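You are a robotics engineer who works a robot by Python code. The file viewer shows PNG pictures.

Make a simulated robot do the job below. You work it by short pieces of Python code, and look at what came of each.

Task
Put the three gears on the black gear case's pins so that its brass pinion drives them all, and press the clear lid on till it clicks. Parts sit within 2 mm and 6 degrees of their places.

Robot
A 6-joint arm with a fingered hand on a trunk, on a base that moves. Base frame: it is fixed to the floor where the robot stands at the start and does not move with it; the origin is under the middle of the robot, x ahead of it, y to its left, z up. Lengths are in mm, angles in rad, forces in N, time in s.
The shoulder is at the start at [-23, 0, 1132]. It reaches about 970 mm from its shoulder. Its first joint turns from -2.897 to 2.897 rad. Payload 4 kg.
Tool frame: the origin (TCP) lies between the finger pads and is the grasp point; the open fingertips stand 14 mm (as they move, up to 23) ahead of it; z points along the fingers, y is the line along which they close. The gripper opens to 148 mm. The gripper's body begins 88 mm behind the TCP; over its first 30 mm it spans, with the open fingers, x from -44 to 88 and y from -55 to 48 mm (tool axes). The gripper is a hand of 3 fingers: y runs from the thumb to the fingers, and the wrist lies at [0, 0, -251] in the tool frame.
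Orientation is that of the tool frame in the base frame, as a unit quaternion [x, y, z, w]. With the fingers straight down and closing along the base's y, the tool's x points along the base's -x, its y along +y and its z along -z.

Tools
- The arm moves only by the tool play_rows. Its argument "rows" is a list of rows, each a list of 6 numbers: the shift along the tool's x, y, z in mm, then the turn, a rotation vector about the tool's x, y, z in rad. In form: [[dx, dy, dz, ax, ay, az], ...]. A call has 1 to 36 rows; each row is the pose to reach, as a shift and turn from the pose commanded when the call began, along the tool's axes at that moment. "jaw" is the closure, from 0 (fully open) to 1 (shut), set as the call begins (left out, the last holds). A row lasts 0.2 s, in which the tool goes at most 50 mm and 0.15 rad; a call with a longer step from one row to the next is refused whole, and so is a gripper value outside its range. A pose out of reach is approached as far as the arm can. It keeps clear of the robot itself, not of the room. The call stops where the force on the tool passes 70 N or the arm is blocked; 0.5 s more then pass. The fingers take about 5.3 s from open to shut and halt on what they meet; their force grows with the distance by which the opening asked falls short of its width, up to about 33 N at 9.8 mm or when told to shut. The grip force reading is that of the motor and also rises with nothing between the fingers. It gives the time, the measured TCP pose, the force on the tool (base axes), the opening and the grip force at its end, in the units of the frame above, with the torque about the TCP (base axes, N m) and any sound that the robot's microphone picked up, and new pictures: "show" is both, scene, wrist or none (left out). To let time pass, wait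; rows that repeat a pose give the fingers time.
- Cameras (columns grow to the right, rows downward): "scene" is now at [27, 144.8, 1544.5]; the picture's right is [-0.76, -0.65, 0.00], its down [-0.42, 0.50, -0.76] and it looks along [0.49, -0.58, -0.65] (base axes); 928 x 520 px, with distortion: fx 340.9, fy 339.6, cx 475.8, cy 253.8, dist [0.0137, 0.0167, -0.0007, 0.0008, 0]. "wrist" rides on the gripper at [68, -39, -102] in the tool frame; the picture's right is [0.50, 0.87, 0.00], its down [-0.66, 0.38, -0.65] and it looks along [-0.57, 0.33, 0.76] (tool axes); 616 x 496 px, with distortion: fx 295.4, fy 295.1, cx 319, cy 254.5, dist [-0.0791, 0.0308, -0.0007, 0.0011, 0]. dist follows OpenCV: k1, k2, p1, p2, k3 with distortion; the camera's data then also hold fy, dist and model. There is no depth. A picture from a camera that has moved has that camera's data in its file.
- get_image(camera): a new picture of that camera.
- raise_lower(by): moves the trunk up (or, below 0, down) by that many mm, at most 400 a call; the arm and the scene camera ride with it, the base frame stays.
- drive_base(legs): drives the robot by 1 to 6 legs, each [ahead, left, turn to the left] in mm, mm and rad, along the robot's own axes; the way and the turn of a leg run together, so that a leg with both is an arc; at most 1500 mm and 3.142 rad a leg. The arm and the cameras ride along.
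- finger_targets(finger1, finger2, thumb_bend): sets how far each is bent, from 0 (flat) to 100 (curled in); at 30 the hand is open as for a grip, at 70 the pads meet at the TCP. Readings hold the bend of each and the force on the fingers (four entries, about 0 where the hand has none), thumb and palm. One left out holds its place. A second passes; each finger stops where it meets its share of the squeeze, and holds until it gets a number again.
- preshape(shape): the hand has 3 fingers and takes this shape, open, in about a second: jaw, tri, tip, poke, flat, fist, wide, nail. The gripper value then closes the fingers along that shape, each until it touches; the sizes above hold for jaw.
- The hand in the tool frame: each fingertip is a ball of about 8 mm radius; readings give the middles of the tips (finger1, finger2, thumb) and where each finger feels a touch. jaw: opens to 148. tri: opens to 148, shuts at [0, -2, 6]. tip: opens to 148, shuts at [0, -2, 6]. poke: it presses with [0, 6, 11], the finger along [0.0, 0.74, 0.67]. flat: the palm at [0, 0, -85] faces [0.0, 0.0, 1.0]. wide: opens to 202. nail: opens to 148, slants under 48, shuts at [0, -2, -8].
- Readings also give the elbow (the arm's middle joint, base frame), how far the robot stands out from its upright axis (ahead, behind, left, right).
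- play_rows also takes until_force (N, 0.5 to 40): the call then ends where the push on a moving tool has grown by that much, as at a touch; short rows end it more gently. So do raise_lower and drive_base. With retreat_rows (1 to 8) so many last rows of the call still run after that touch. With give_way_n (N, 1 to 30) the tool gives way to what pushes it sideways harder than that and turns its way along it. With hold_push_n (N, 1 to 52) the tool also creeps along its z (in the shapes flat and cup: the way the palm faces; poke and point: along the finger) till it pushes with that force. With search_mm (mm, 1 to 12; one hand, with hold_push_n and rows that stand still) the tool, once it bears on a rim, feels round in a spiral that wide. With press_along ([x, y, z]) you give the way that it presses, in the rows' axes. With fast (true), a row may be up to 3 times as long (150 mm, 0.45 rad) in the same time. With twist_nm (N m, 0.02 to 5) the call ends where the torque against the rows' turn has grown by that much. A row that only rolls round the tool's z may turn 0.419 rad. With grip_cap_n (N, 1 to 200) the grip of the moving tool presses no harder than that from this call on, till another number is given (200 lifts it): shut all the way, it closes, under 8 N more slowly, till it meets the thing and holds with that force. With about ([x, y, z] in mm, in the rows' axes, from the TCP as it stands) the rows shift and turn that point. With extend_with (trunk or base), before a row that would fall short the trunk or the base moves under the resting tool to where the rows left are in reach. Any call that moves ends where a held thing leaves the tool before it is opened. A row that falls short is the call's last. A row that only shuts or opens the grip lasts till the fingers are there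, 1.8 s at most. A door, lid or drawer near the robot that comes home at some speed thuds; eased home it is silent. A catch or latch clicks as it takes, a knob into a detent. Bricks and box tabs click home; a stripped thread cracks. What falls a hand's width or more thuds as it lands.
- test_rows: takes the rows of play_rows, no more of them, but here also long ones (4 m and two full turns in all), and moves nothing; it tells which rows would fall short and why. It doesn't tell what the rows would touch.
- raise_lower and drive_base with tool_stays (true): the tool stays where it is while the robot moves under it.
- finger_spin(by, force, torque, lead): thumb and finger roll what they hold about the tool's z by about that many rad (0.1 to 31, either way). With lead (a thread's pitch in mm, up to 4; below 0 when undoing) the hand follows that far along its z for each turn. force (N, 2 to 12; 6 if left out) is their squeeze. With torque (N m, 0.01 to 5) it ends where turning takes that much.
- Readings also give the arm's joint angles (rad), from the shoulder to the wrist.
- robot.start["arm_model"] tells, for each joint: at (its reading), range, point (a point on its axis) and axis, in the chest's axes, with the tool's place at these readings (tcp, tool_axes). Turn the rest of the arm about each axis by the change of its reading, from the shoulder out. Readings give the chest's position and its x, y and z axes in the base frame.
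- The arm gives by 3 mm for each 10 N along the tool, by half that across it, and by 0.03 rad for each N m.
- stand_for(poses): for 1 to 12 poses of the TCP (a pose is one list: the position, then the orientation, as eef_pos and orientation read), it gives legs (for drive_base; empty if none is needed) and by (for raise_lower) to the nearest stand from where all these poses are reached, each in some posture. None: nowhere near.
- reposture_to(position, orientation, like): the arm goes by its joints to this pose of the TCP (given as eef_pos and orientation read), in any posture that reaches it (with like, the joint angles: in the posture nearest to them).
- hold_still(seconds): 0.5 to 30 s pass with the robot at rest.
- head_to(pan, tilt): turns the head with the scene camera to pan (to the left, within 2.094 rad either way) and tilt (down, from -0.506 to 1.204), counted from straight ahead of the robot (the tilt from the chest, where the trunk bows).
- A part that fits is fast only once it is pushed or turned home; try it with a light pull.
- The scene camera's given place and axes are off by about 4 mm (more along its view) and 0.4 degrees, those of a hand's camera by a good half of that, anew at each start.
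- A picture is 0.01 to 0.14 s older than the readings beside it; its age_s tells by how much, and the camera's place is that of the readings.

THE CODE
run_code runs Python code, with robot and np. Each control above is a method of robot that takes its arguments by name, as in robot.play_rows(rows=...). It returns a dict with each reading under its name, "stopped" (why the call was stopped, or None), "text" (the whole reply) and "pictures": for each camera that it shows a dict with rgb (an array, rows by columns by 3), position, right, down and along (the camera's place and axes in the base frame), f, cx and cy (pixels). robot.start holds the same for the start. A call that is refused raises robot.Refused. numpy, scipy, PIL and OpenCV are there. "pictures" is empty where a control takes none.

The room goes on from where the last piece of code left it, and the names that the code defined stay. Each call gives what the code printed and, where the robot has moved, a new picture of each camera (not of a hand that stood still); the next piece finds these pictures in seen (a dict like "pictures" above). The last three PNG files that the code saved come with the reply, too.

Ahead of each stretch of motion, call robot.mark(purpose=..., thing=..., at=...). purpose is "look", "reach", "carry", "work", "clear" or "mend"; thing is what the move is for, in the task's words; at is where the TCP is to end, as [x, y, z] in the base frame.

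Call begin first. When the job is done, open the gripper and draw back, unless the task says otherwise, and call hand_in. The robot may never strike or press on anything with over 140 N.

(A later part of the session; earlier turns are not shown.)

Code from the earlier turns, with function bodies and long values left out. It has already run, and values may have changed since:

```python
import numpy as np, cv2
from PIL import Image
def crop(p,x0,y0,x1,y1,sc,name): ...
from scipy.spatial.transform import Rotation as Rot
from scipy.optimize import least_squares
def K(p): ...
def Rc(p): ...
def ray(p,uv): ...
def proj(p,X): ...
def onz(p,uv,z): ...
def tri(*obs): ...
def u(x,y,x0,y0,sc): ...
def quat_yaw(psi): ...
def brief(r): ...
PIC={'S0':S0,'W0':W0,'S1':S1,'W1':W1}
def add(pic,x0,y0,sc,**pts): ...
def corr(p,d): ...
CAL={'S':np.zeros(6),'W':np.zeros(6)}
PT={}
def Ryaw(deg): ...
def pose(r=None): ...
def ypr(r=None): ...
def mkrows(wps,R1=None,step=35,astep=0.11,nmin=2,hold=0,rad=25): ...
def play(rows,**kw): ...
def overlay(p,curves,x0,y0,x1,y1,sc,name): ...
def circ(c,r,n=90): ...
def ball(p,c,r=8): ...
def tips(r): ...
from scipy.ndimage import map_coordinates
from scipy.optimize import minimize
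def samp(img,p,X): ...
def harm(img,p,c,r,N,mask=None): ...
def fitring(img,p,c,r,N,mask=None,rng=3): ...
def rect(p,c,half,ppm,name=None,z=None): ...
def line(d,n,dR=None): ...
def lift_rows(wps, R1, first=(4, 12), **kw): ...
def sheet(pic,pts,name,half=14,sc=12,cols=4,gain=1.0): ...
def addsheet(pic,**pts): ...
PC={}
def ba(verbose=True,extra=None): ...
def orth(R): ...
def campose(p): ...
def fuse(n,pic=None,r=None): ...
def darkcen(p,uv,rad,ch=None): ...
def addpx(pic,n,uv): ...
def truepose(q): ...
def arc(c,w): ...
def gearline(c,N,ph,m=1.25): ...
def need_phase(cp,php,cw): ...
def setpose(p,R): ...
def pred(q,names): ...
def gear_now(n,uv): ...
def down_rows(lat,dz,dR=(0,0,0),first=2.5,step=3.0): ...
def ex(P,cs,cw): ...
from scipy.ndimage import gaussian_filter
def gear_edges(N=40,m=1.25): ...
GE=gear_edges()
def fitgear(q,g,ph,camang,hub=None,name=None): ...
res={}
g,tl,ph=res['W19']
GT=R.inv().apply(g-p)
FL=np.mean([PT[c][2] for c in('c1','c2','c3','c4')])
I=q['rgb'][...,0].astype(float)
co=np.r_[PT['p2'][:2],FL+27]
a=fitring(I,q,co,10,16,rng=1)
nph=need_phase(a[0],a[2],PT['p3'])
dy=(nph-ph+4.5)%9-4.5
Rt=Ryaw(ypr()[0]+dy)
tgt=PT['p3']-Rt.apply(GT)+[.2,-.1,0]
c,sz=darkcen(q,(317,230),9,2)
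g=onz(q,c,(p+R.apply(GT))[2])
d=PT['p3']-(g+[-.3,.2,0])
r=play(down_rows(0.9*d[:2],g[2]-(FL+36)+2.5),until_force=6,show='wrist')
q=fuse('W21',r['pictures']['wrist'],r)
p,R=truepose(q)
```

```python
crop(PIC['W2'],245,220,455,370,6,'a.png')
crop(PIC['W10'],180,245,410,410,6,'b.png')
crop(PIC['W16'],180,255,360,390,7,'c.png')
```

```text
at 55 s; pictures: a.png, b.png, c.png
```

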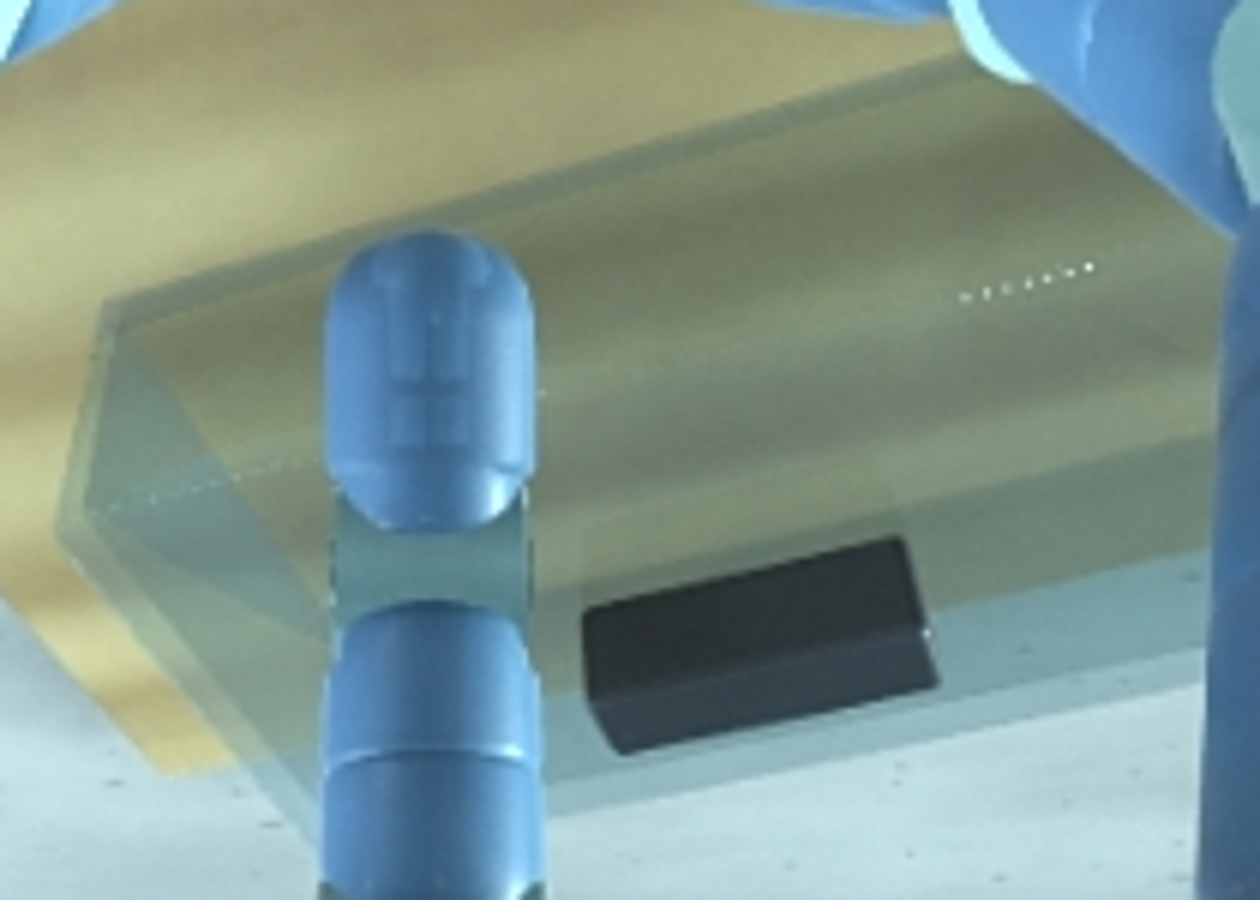

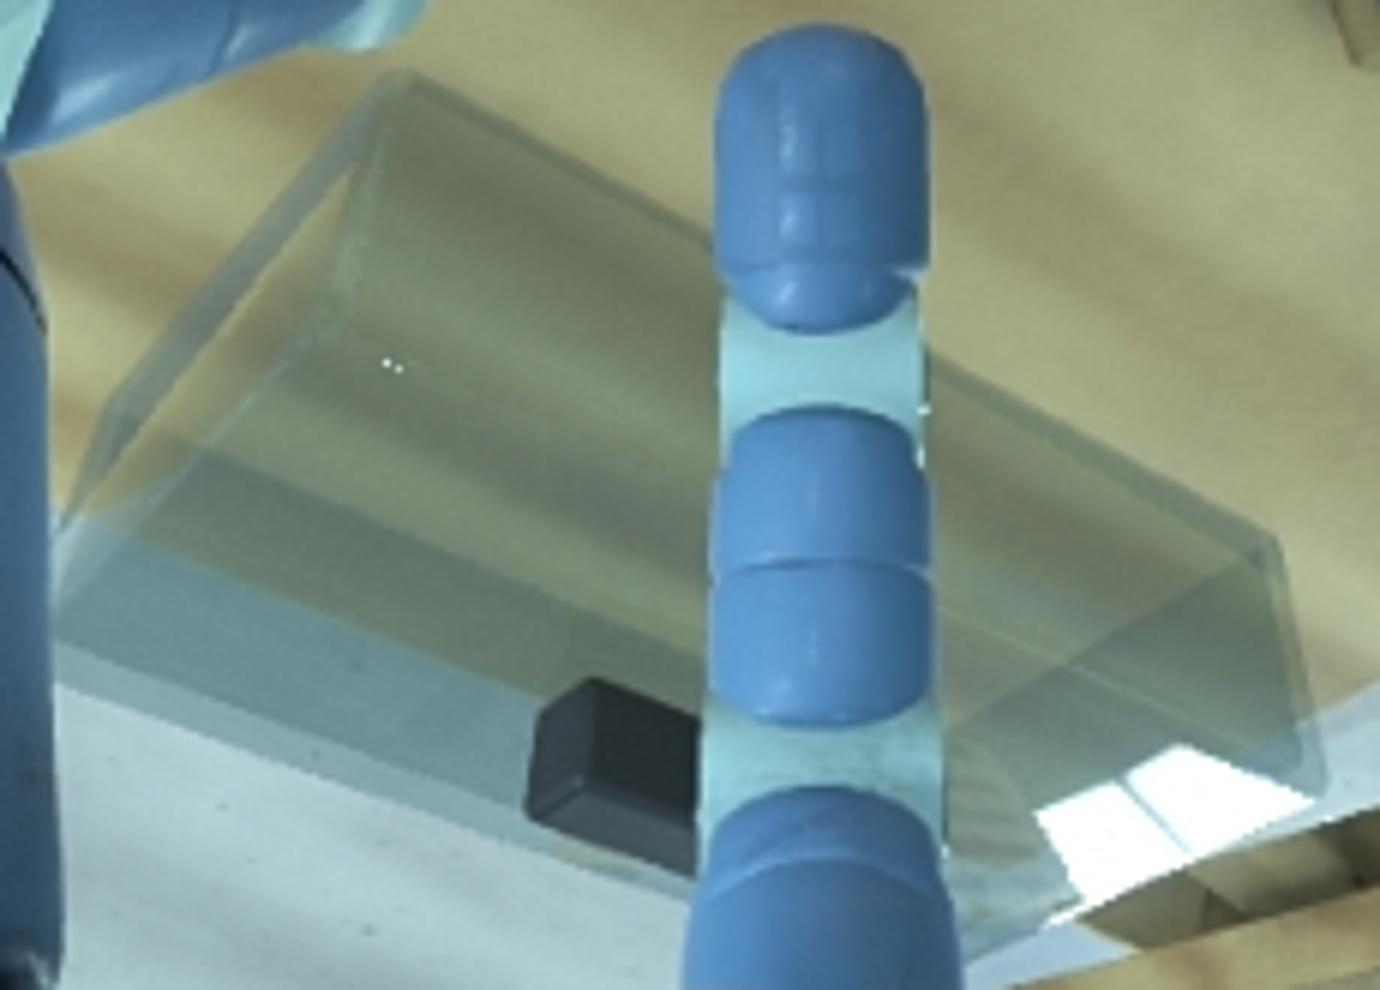

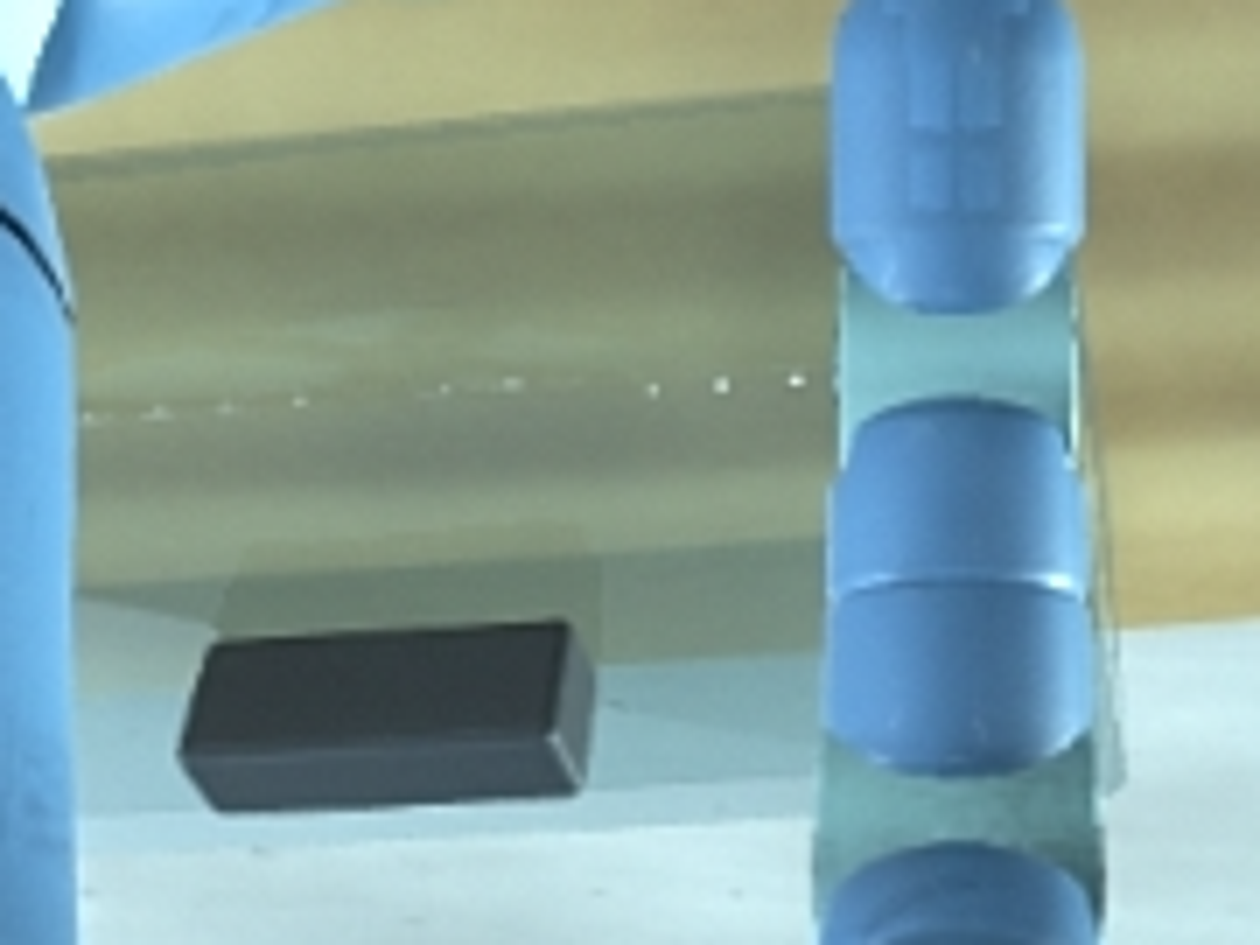

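```python
BZ=np.mean([PT[b][2] for b in('b1','b2','b3')])
# lid frame: a = across (about +x), b = along (about +y)
LO=[('W2',u(102,299,245,220,6),'L',-1,-1,0),('W2',u(52,530,245,220,6),'L',-1,-1,1),
('W2',u(581,609,245,220,6),'K',-1,-1,0),('W2',u(903,533,245,220,6),'K',-1,1,0),('W2',u(586,703,245,220,6),'K',-1,-1,1),('W2',u(620,757,245,220,6),'K',1,-1,1),('W2',u(943,685,245,220,6),'K',1,1,1),
('W10',u(395,62,180,245,6),'L',-1,-1,0),('W10',u(1278,535,180,245,6),'L',-1,1,0),('W10',u(106,402,180,245,6),'L',1,-1,0),('W10',u(1332,793,180,245,6),'L',-1,1,1),
('W10',u(592,674,180,245,6),'K',-1,-1,0),('W10',u(537,712,180,245,6),'K',1,-1,0),('W10',u(522,819,180,245,6),'K',1,-1,1),('W10',u(581,786,180,245,6),'K',-1,-1,1),
('W16',u(211,643,180,255,7),'K',-1,-1,0),('W16',u(568,619,180,255,7),'K',-1,1,0),('W16',u(176,755,180,255,7),'K',-1,-1,1),('W16',u(215,814,180,255,7),'K',1,-1,1),('W16',u(581,797,180,255,7),'K',1,1,1),('W16',u(550,735,180,255,7),'K',-1,1,1),('W16',u(1130,795,180,255,7),'L',1,1,1),
('S1',u(55,303,290,265,5),'L',1,1,1),('S1',u(378,90,290,265,5),'L',1,-1,1),('S1',u(205,481,290,265,5),'L',-1,1,0),('S1',u(513,243,290,265,5),'L',-1,-1,0),
('W0',u(530,707,130,210,5),'L',1,1,1),('W0',u(148,595,130,210,5),'L',1,-1,1),('W0',u(614,520,130,210,5),'L',-1,1,0),('W0',u(227,392,130,210,5),'L',-1,-1,0)]
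def lidpt(x,k,a,b,h):
    cx,cy,yaw,W,L,H,w,l,hh=x[:9]
    v=np.array([a*W/2,b*L/2,h*H]) if k=='L' else np.array([a*w/2+x[9],b*l/2+x[10],H+h*hh])
    return Rot.from_euler('z',yaw,degrees=True).apply(v)+[cx,cy,BZ]
f=lambda x:np.concatenate([proj(PC[n],lidpt(x,*k))[0]-uv for n,uv,*k in LO])
m=least_squares(f,[668,-277,0,86,160,44,14,44,14,0,0],loss='soft_l1',f_scale=.5);LID=m.x;print(BZ,LID,np.abs(m.fun).max(),m.fun.std())
CC=np.mean([PT[c] for c in('c1','c2','c3','c4')],axis=0);v=PT['c1']+PT['c2']-PT['c3']-PT['c4'];CY=np.degrees(np.arctan2(v[1],v[0]))-90;print(CC,CY)
def caserect(p,z,ppm=6,gain=1.6):
    b=(np.arange(190*ppm)+.5)/ppm-95;a=(np.arange(116*ppm)+.5)/ppm-58
    Bq,Aq=np.meshgrid(b,a);P=Rot.from_euler('z',CY,degrees=True).apply(np.c_[Aq.ravel(),Bq.ravel(),np.full(Aq.size,z)])+CC
    uv=proj(p,P).reshape(*Aq.shape,2).astype(np.float32)
    im=cv2.remap(p['rgb'],uv[...,0],uv[...,1],cv2.INTER_CUBIC);return np.clip(im*gain,0,255).astype(np.uint8)
for n,nm in(('W6','a.png'),('W19','b.png'),('W14','c.png')): Image.fromarray(caserect(PC[n],5,gain=1.9)).save(nm)
```

```text
935.578480266388 [ 665.21 -275.78    0.81   86.35  159.8    43.89   13.03   42.51   14.82    0.37   -0.06] 1.7378785843714013 0.47530124911840377
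[ 422.2  -557.48  943.65] -16.15659213552449
at 55 s; pictures: a.png, b.png, c.png
```

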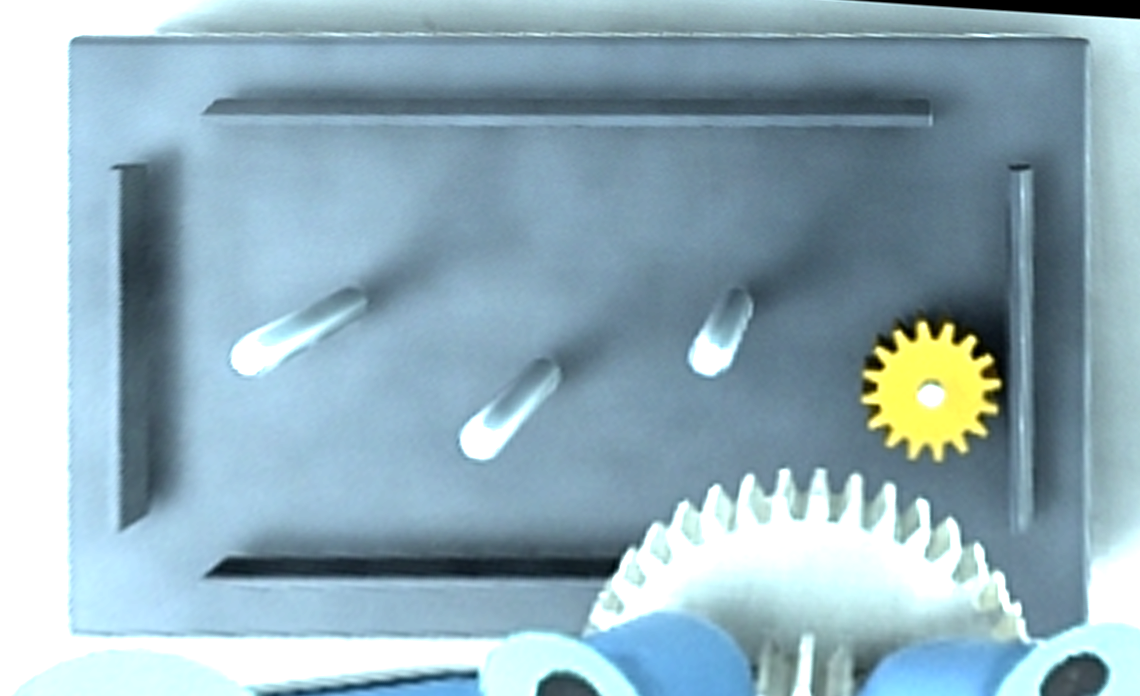

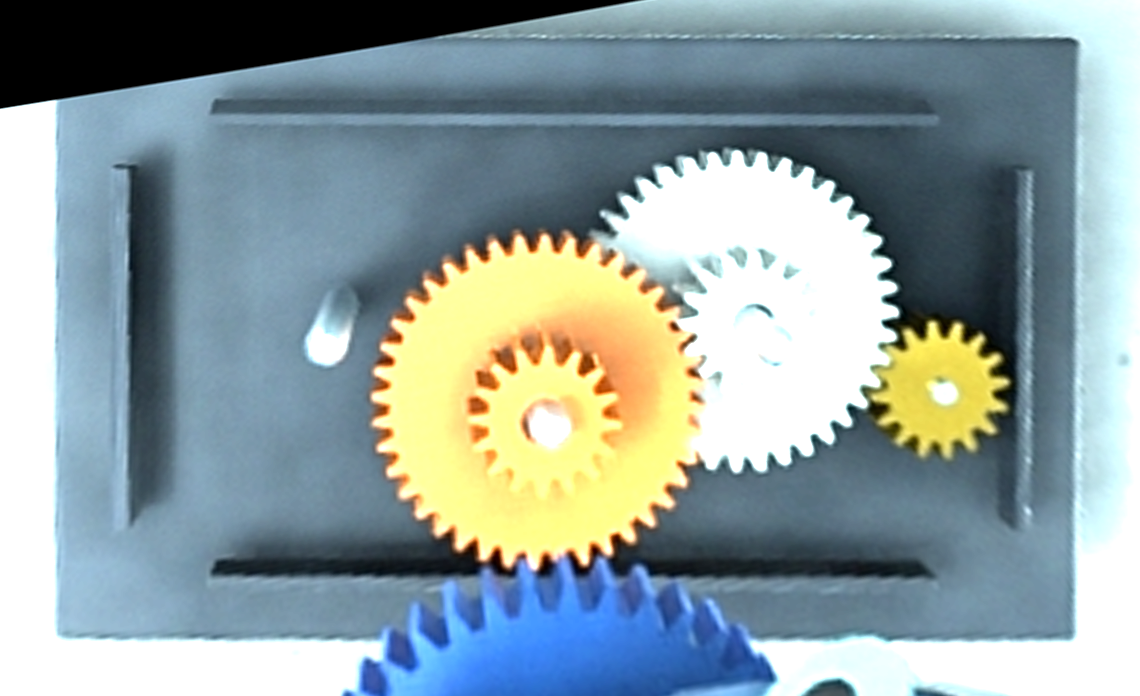

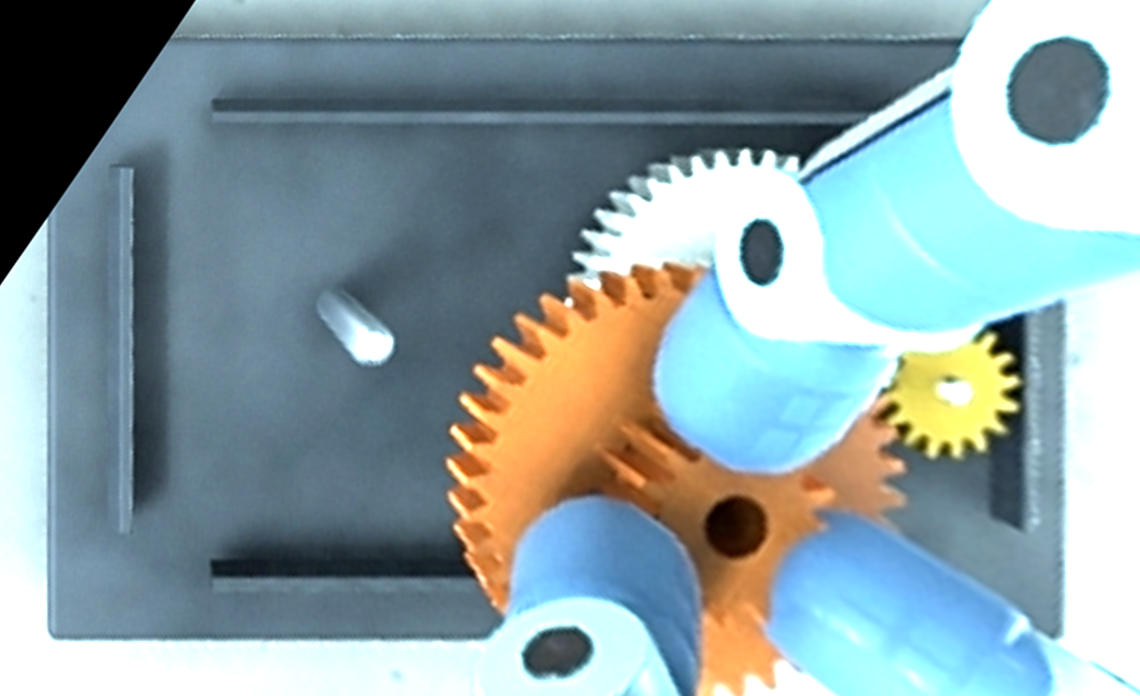

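```python
robot.mark(purpose='clear',thing='blue gear',at=[405,-593.5,1015])
r=play([[0]*6],jaw=0.83)
Rt=Ryaw(-90+LID[2]);tgt=np.r_[LID[0]+.2,LID[1],0]-Rt.apply([0,-6.5,0]);tgt[2]=1025;print(tgt)
robot.mark(purpose='reach',thing='clear lid',at=[float(tgt[0]),float(tgt[1]),994])
r=play(lift_rows([(404.5,-593.5,1052),(tgt[0],tgt[1],1055),tgt],Rt,first=(6,18),step=42,hold=1),jaw=0.72,show='wrist')
q=fuse('W22',r['pictures']['wrist'],r)
def boxedges(x,k):
    E=[]
    for h in(0,1):
        c=[lidpt(x,k,a,b,h) for a,b in((-1,-1),(-1,1),(1,1),(1,-1),(-1,-1))];E+=[np.linspace(c[i],c[i+1],40 if k=='L' else 15) for i in range(4)]
    E+=[np.linspace(lidpt(x,k,a,b,0),lidpt(x,k,a,b,1),12) for a in(-1,1) for b in(-1,1)]
    return np.vstack(E)
overlay(q,[(boxedges(LID,'L'),(255,0,0)),(boxedges(LID,'K'),(255,255,0))],60,0,560,400,3,'a.png')
```

```text
time: 56.6
eef_pos: [405.4, -594.4, 985.8]
ft_force: [0.6, -0.1, 1.3]
mean force: [0.1, 0.04, 1.09]
moment: [0.02, -0.02, -0.02]
finger_gap: 25.7
grasp_force: 0.0
bend: [63.0, 63.0, 63.0]
finger forces: [0.4, 1.0, 0.1, 0.0, 0.1, 0.1]
fingertips: [[17.2, 11.1, 5.4], [-17.9, 10.2, 5.8], [0.2, -20.4, 6.3]]
touch: [[19.3, 7.0, 15.5], [-18.1, 7.8, 14.7], -]
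joint angles: [0.894, 0.361, 0.0, 1.916, 0.136, 0.792, -1.979]
joints allow a turn about the tool's z of: [4.887, -1.047]
robot x, y, heading: [129.1, -238.1, 0.001]
chest position: [75.4, -239.9, 1135.7]
yaw,tilt [-33.1    0.03   0.11]
[ 671.91 -275.69 1025.  ]
time: 60.6
eef_pos: [671.8, -274.6, 1021.0]
ft_force: [-0.9, 0.1, 0.1]
moment: [0.01, -0.01, 0.0]
finger_gap: 42.5
grasp_force: 0.0
bend: [59.0, 59.0, 58.0]
finger forces: [0.0, 0.1, 0.1, 0.0, 0.0, 0.0]
fingertips: [[24.7, 13.9, 5.8], [-24.7, 15.0, 6.0], [-0.2, -28.9, 6.0]]
joint angles: [0.063, 0.499, 0.0, 1.47, 0.009, 1.047, -0.087]
joints allow a turn about the tool's z of: [2.967, -2.793]
robot x, y, heading: [129.1, -238.1, 0.001]
chest position: [75.5, -240.0, 1135.7]
yaw,tilt [-89.03  -0.08   0.08]
at 61 s; pictures: scene, wrist, a.png
```

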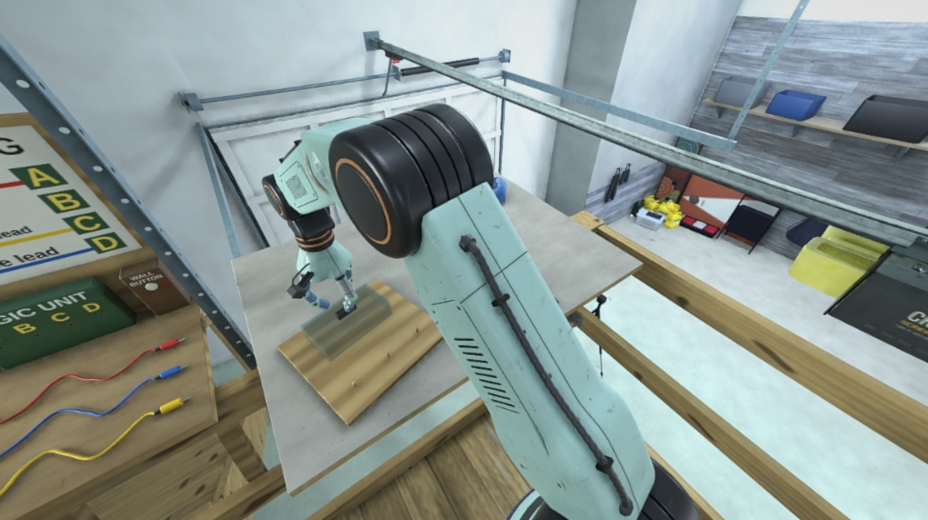

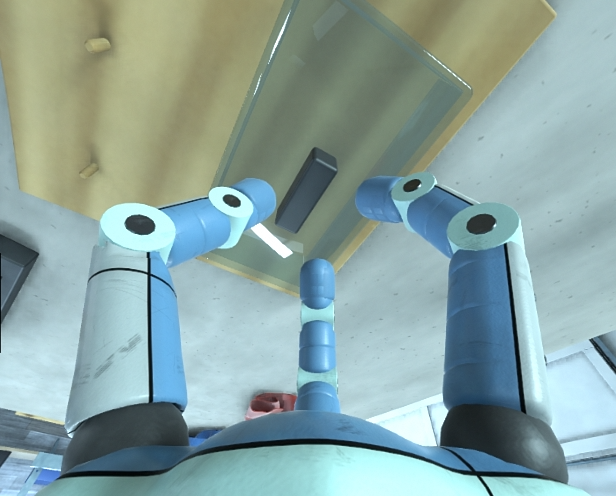

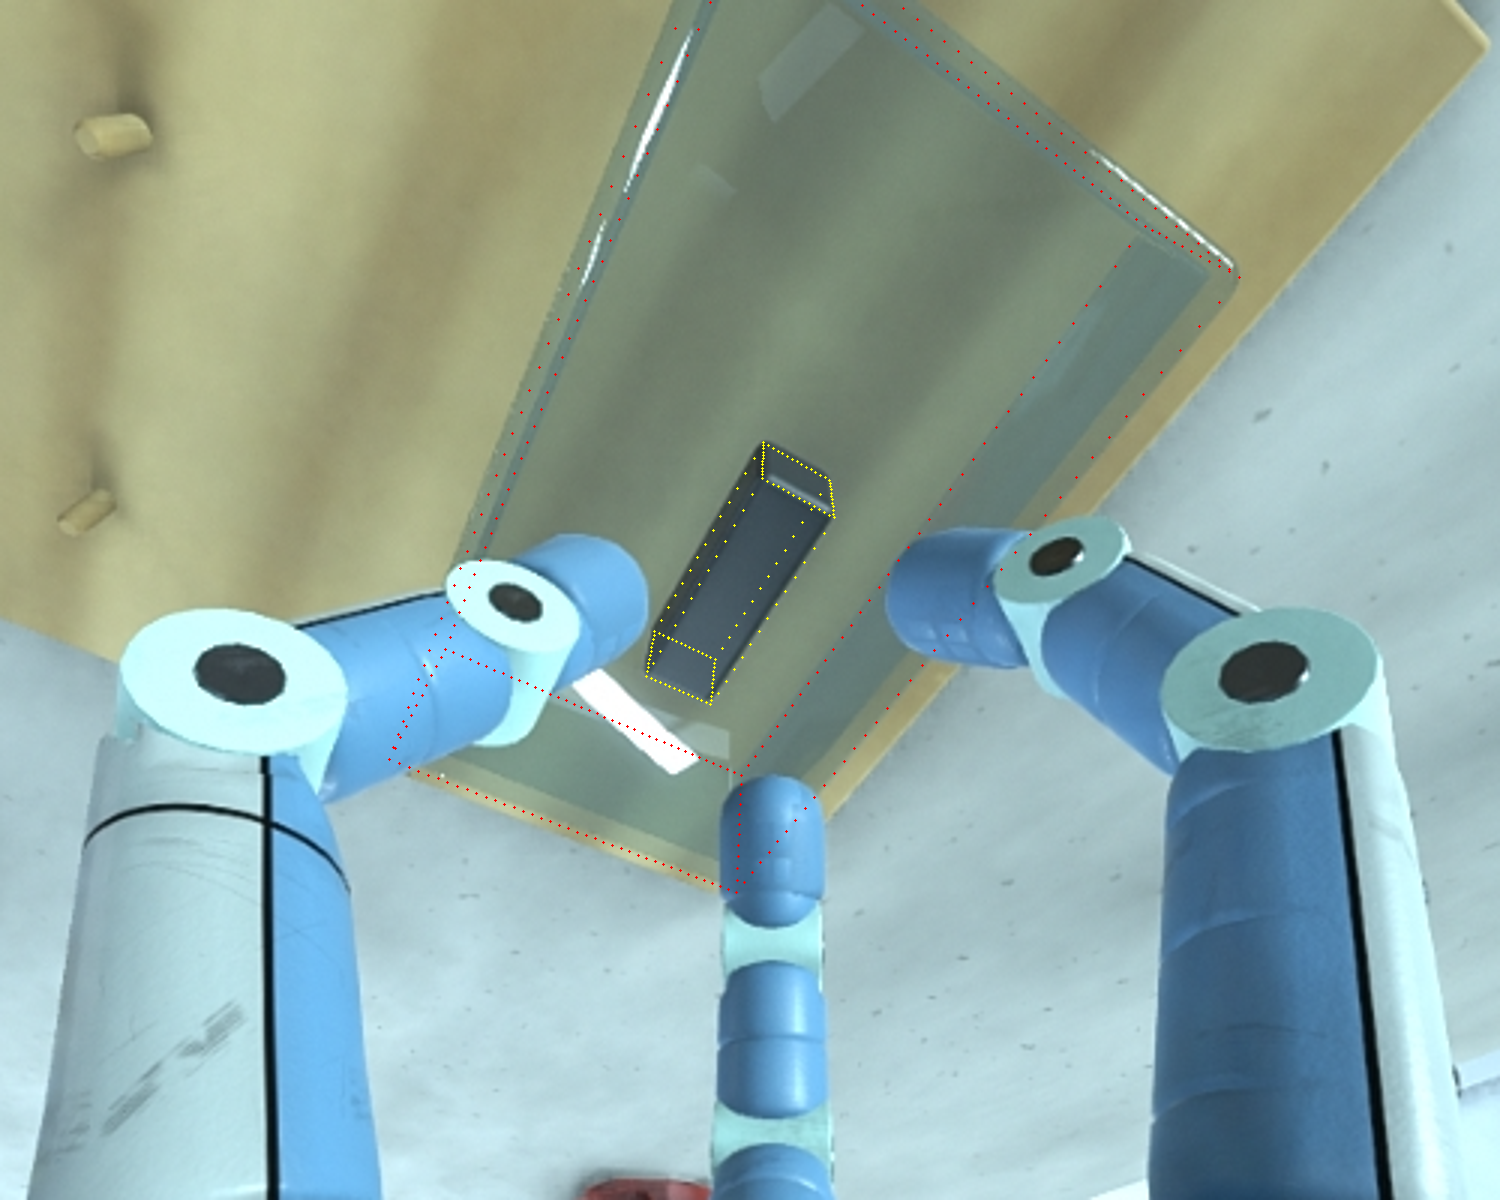

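```python
p,R=truepose(q);setpose(p,R)
tgt[2]=994.0;d=tgt-p;print(p,d)
robot.mark(purpose='reach',thing='clear lid',at=[float(v) for v in tgt])
r=play(down_rows(d[:2],-d[2],first=8,step=4),until_force=2.5,show='wrist')
q=fuse('W23',r['pictures']['wrist'],r);p,R=truepose(q);print(p)
overlay(q,[(boxedges(LID,'L'),(255,0,0)),(boxedges(LID,'K'),(255,255,0))],60,0,560,400,3,'a.png')
if abs(p[2]-994.3)<1.6:
    r=play([[0]*6]*6,jaw=1.0,grip_cap_n=28,show='wrist')
    q=fuse('W24',r['pictures']['wrist'],r)
    overlay(q,[(boxedges(LID,'L'),(255,0,0)),(boxedges(LID,'K'),(255,255,0))],60,0,560,400,3,'a.png')
```

```text
[ 672.16 -274.15 1021.37] [ -0.25  -1.54 -27.37]
time: 62.4
eef_pos: [671.5, -277.2, 995.7]
ft_force: [0.0, -0.2, -0.5]
moment: [0.0, -0.02, 0.01]
finger_gap: 42.5
grasp_force: 0.0
bend: [59.0, 59.0, 58.0]
finger forces: [0.0, 0.1, 0.1, 0.1, 0.0, 0.0]
fingertips: [[24.7, 13.9, 5.8], [-24.7, 15.0, 6.0], [-0.2, -28.9, 6.0]]
joint angles: [0.066, 0.531, 0.0, 1.497, 0.009, 0.991, -0.082]
joints allow a turn about the tool's z of: [2.967, -2.793]
robot x, y, heading: [129.1, -238.1, 0.001]
chest position: [75.6, -240.0, 1135.7]
yaw,tilt [-89.51  -0.     0.16]
[ 671.83 -276.47  995.55]
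time: 65.3
eef_pos: [671.7, -277.2, 995.6]
ft_force: [-0.7, 0.0, 0.2]
mean force: [0.28, -0.2, 0.3]
moment: [-0.01, 0.03, 0.01]
finger_gap: 17.2
grasp_force: 28.0
bend: [71.0, 71.0, 63.0]
finger forces: [0.0, 0.0, 0.0, 0.0, 25.2, 0.0]
fingertips: [[5.8, 5.1, 3.4], [-3.4, 4.0, 3.7], [-0.2, -18.9, 5.1]]
touch: [-, -, [0.5, -14.3, 5.0]]
joint angles: [0.066, 0.531, 0.0, 1.497, 0.009, 0.99, -0.082]
joints allow a turn about the tool's z of: [2.967, -2.793]
robot x, y, heading: [129.1, -238.1, 0.001]
chest position: [75.6, -240.0, 1135.7]
yaw,tilt [-89.51  -0.08   0.08]
at 65 s; pictures: scene, wrist, a.png
```

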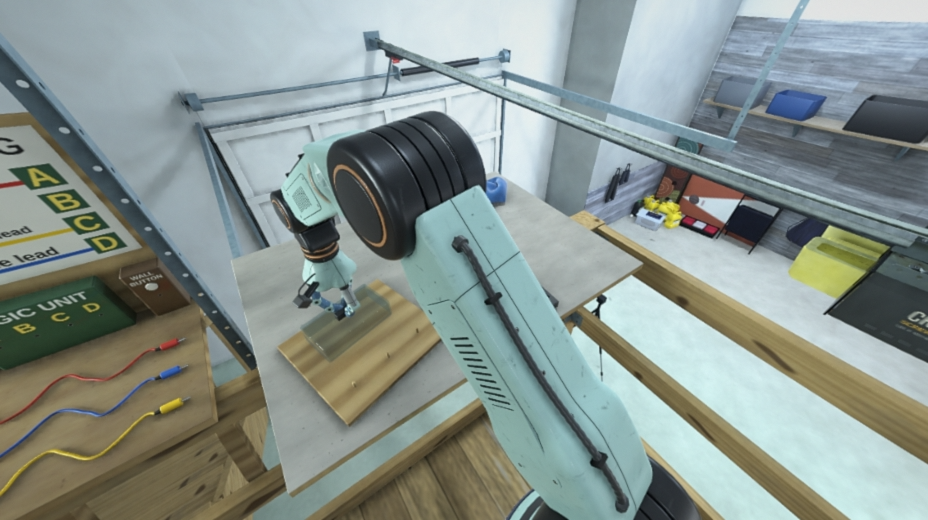

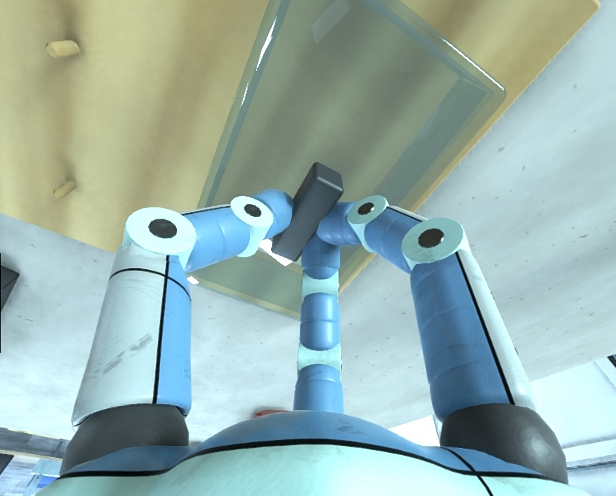

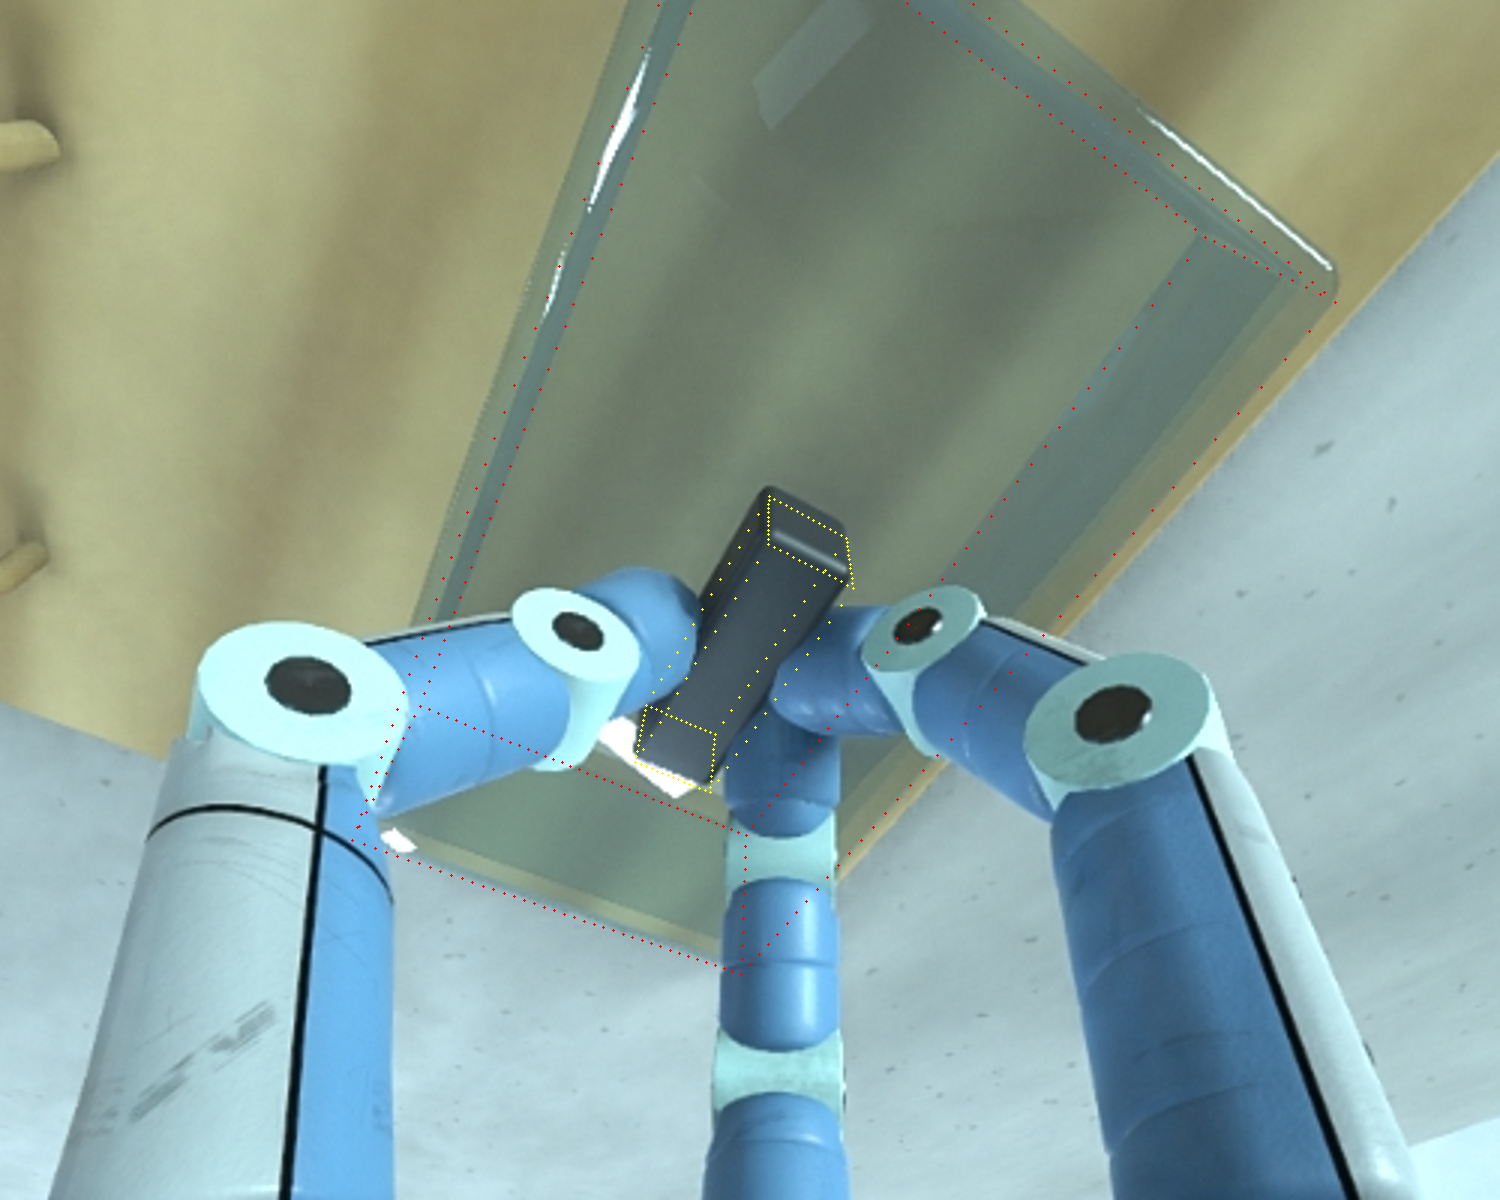

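```python
p,R=truepose(q);setpose(p,R)
LT=R.inv().apply(np.r_[LID[0]-.8,LID[1]+.8,BZ]-p);print(LT)
RC=CC+Rot.from_euler('z',CY,degrees=True).apply([.25,.6,0])
Rt=Ryaw(-90+CY);tgt=RC-Rt.apply(LT);tgt[2]=1050;print(tgt)
robot.mark(purpose='carry',thing='clear lid',at=[float(tgt[0]),float(tgt[1]),1004])
r=play(lift_rows([(p[0],p[1],1065),(tgt[0],tgt[1],1068),tgt],Rt,first=(3,10,20),step=34,hold=1),show='wrist')
q=fuse('W25',r['pictures']['wrist'],r)
sheet('W25',pred(q,['p1','p2','pin','c1','c2','c3','c4']),'a.png',gain=1.3)
crop(q,100,0,540,340,3,'b.png')
```

```text
[ 1.56 -7.5  59.9 ]
[ 429.37 -560.56 1050.  ]
time: 69.9
eef_pos: [431.3, -561.5, 1049.9]
ft_force: [-0.4, 0.3, -1.9]
moment: [-0.01, -0.01, -0.01]
finger_gap: 17.2
grasp_force: 27.9
bend: [71.0, 71.0, 63.0]
finger forces: [0.0, 0.0, 0.0, 0.1, 25.2, 0.1]
fingertips: [[5.8, 5.1, 3.4], [-3.4, 4.0, 3.7], [-0.2, -18.9, 5.1]]
touch: [-, -, [-0.7, -14.1, 5.2]]
joint angles: [0.817, 0.237, 0.0, 1.876, 0.11, 0.942, -0.602]
joints allow a turn about the tool's z of: [3.491, -2.269]
robot x, y, heading: [129.1, -238.1, 0.001]
chest position: [75.5, -240.1, 1135.7]
yaw,tilt [-105.85   -0.16    0.02]
at 70 s; pictures: scene, wrist, a.png, b.png
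```

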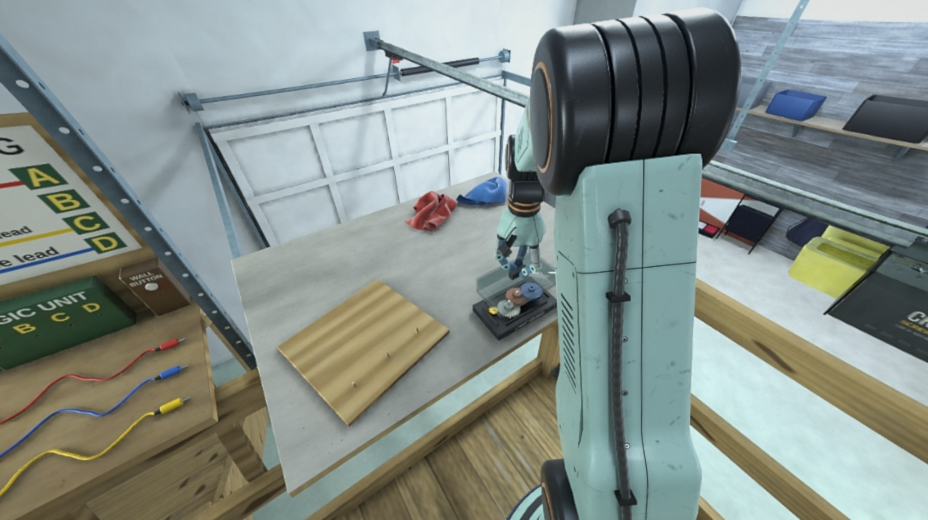

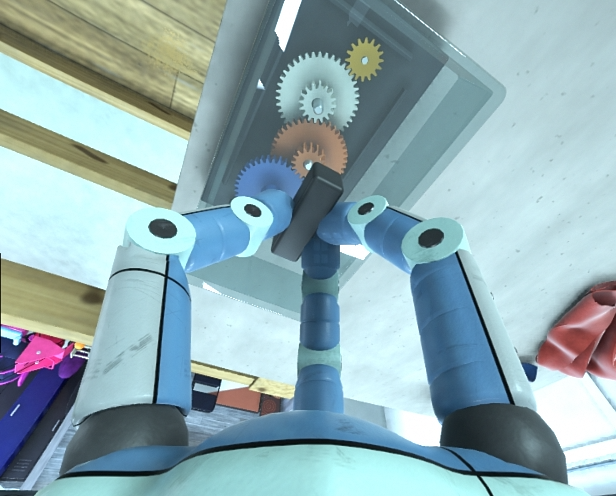

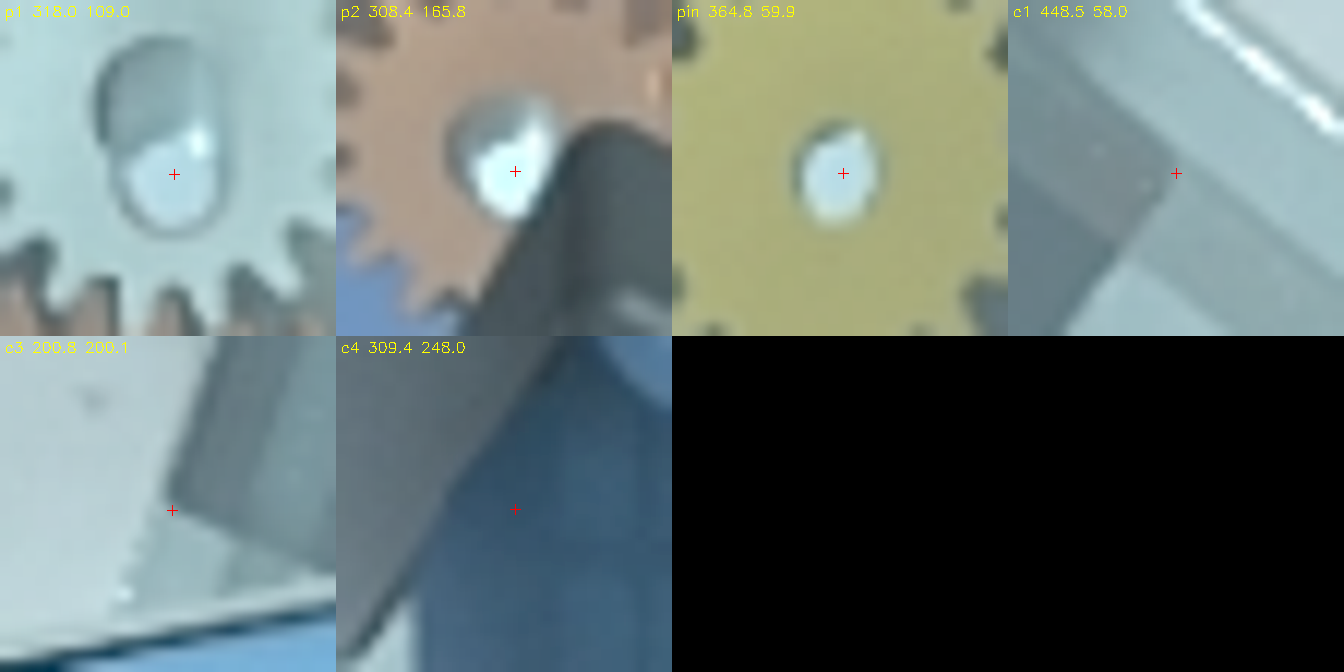

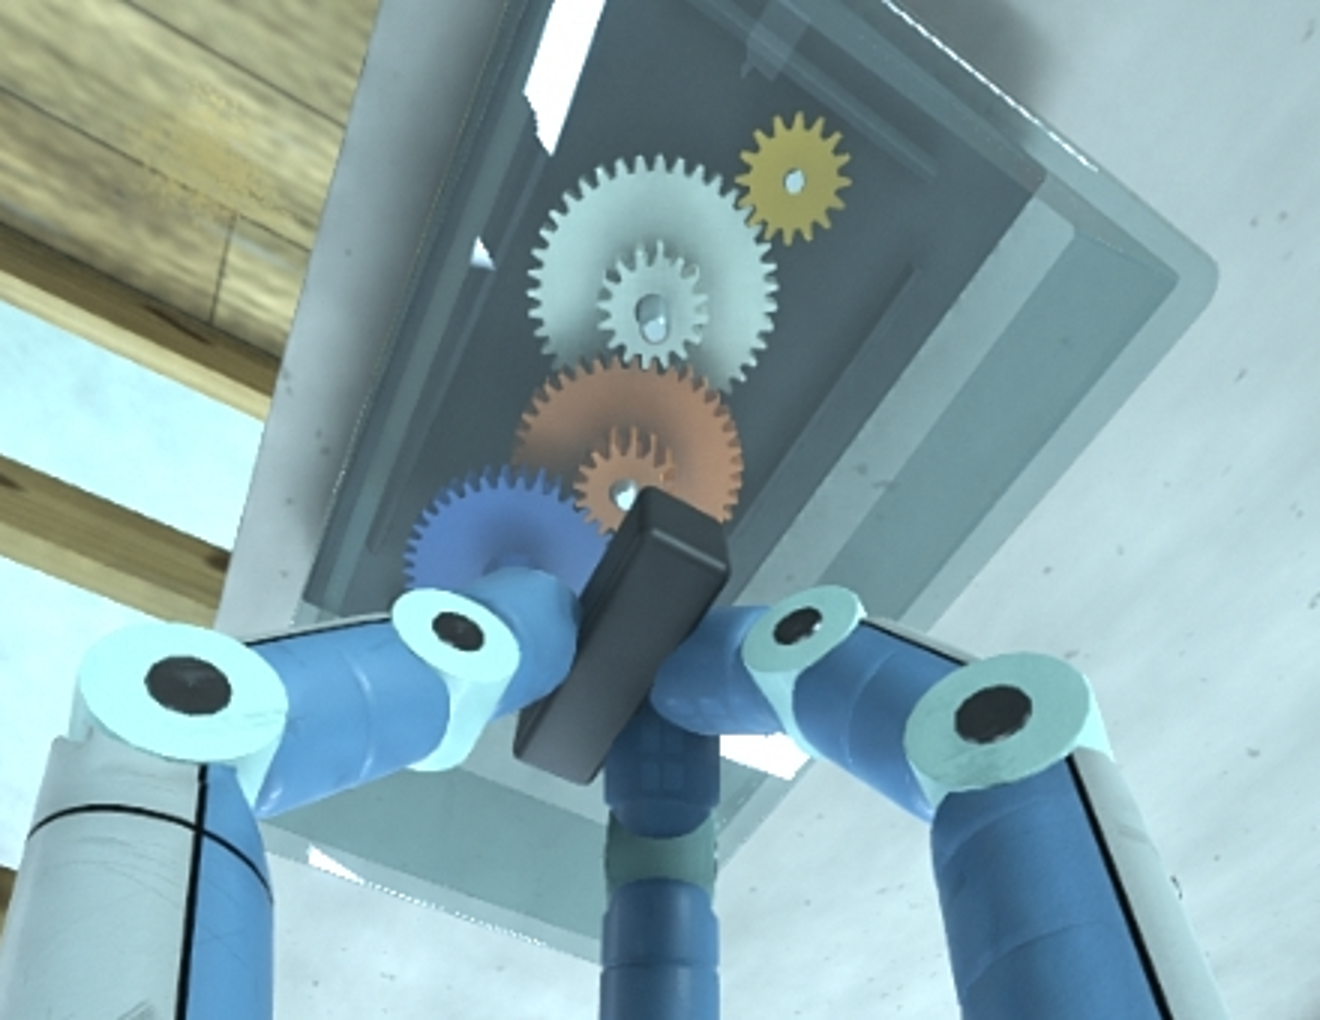

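```python
addsheet('W25',p1=(168,175),p2=(511,163),pin=(836,180),c1=(1187,166),c3=(166,506))
sol=ba(False,extra=ex)
def frect(p,C,Rm,z,ppm=6,gain=1.0):
    b=(np.arange(190*ppm)+.5)/ppm-95;a=(np.arange(116*ppm)+.5)/ppm-58
    Bq,Aq=np.meshgrid(b,a);P=Rm.apply(np.c_[Aq.ravel(),Bq.ravel(),np.full(Aq.size,z)])+C
    uv=proj(p,P).reshape(*Aq.shape,2).astype(np.float32)
    return np.clip(cv2.remap(p['rgb'],uv[...,0],uv[...,1],cv2.INTER_CUBIC)*gain,0,255).astype(np.uint8)
def prof(p,C,Rm,z,axis,c0,span,w=7):
    t=np.arange(c0-w,c0+w,.1);sv=np.linspace(*span,40);T,S=np.meshgrid(t,sv)
    X=np.c_[T.ravel(),S.ravel()] if axis==0 else np.c_[S.ravel(),T.ravel()]
    P=Rm.apply(np.c_[X,np.full(len(X),z)])+C
    v=np.stack([samp(p['rgb'][...,c].astype(float),p,P).reshape(T.shape).mean(0) for c in range(3)],-1)
    d=np.gradient(gaussian_filter(v,(1.5,0)),axis=0)*10;n=np.linalg.norm(d,axis=1)
    return [(round(float(t[i]),1),int(n[i]*np.sign(d[i,0]))) for i in range(2,len(t)-2) if n[i]>n[i-1] and n[i]>=n[i+1] and n[i]>6]
q=corr(PIC['W24'],CAL['W']);C=np.r_[LID[0]-.8,LID[1]+.8,BZ];Rm=Rot.from_euler('z',LID[2],degrees=True)
Image.fromarray(frect(q,C,Rm,0,gain=1.4)).save('a.png');Image.fromarray(frect(q,C,Rm,43,gain=1.4)).save('b.png')
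def lidprofs(q,C,Rm,zs=(0,42)):
    for z in zs:
        print('z',z)
        for ax,c0,sps in((0,-42,[(-25,-10),(10,25),(45,60)]),(0,42,[(-15,0),(20,35),(55,70)]),(1,79,[(-10,5),(20,33)]),(1,-79,[(-10,0),(20,30)])):
            for sp in sps: print(ax,c0,sp,prof(q,C,Rm,z,ax,c0,sp))
lidprofs(q,C,Rm)
```

```text
calS [ 2.49 -0.18 -4.61] [ 0.19 -0.01  0.19] calW [ 0.68  1.12 -1.36] [0.11 0.14 0.3 ] sdW [0.34 0.67 0.73] [0.07 0.06 0.06] rms px 0.20605677875423004
z 0
0 -42 (-25, -10) [(-45.7, -38), (-42.0, 21)]
0 -42 (10, 25) [(-48.5, 7), (-46.6, 93), (-45.8, -153), (-42.2, 25)]
0 -42 (45, 60) [(-48.7, 7), (-48.1, 8), (-46.0, 183), (-45.0, -140), (-42.4, 32)]
0 42 (-15, 0) [(36.1, 23), (37.7, -26), (38.8, 7), (40.8, 8), (42.5, -57), (48.7, 41)]
0 42 (20, 35) [(43.1, -19)]
0 42 (55, 70) [(42.8, -18)]
1 79 (-10, 5) [(79.1, -13), (81.4, 6), (82.9, 21)]
1 79 (20, 33) [(79.4, -10), (81.5, 10), (83.1, 14), (85.7, -6)]
1 -79 (-10, 0) [(-84.4, 30), (-81.7, 17), (-79.6, 14), (-78.4, 9), (-72.8, 7)]
1 -79 (20, 30) [(-79.3, 8), (-77.7, 49), (-76.0, 14), (-74.4, 11), (-72.8, 19)]
z 42
0 -42 (-25, -10) [(-45.0, -77), (-44.3, -11), (-41.7, -54), (-40.8, 9), (-39.5, 6), (-38.9, 24), (-36.5, 7), (-36.1, 7)]
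0 -42 (10, 25) [(-45.2, -62), (-44.2, 10), (-41.9, -47), (-39.1, 28)]
0 -42 (45, 60) [(-45.4, -61), (-44.9, -15), (-43.6, 9), (-42.0, 272), (-41.2, -259), (-39.2, 38)]
0 42 (-15, 0) [(35.3, -6), (37.4, 12), (45.1, 10), (47.4, 14), (48.3, -15)]
0 42 (20, 35) [(38.6, 19), (40.1, 6), (45.5, 23), (47.8, 40), (48.5, -24)]
0 42 (55, 70) [(37.8, 15), (39.9, 14), (45.3, 40), (48.0, 59)]
1 79 (-10, 5) [(76.0, -16), (77.6, 7), (78.8, 25), (80.5, 8), (81.1, 6), (82.1, 43)]
1 79 (20, 33) [(77.9, 22), (78.5, -15), (79.0, 46), (81.3, 325), (81.9, -320), (82.4, 67)]
1 -79 (-10, 0) [(-82.2, -33), (-80.0, 11), (-74.4, -24)]
1 -79 (20, 30) [(-82.0, -27), (-80.2, 11), (-74.5, -24)]
at 70 s; pictures: a.png, b.png
```

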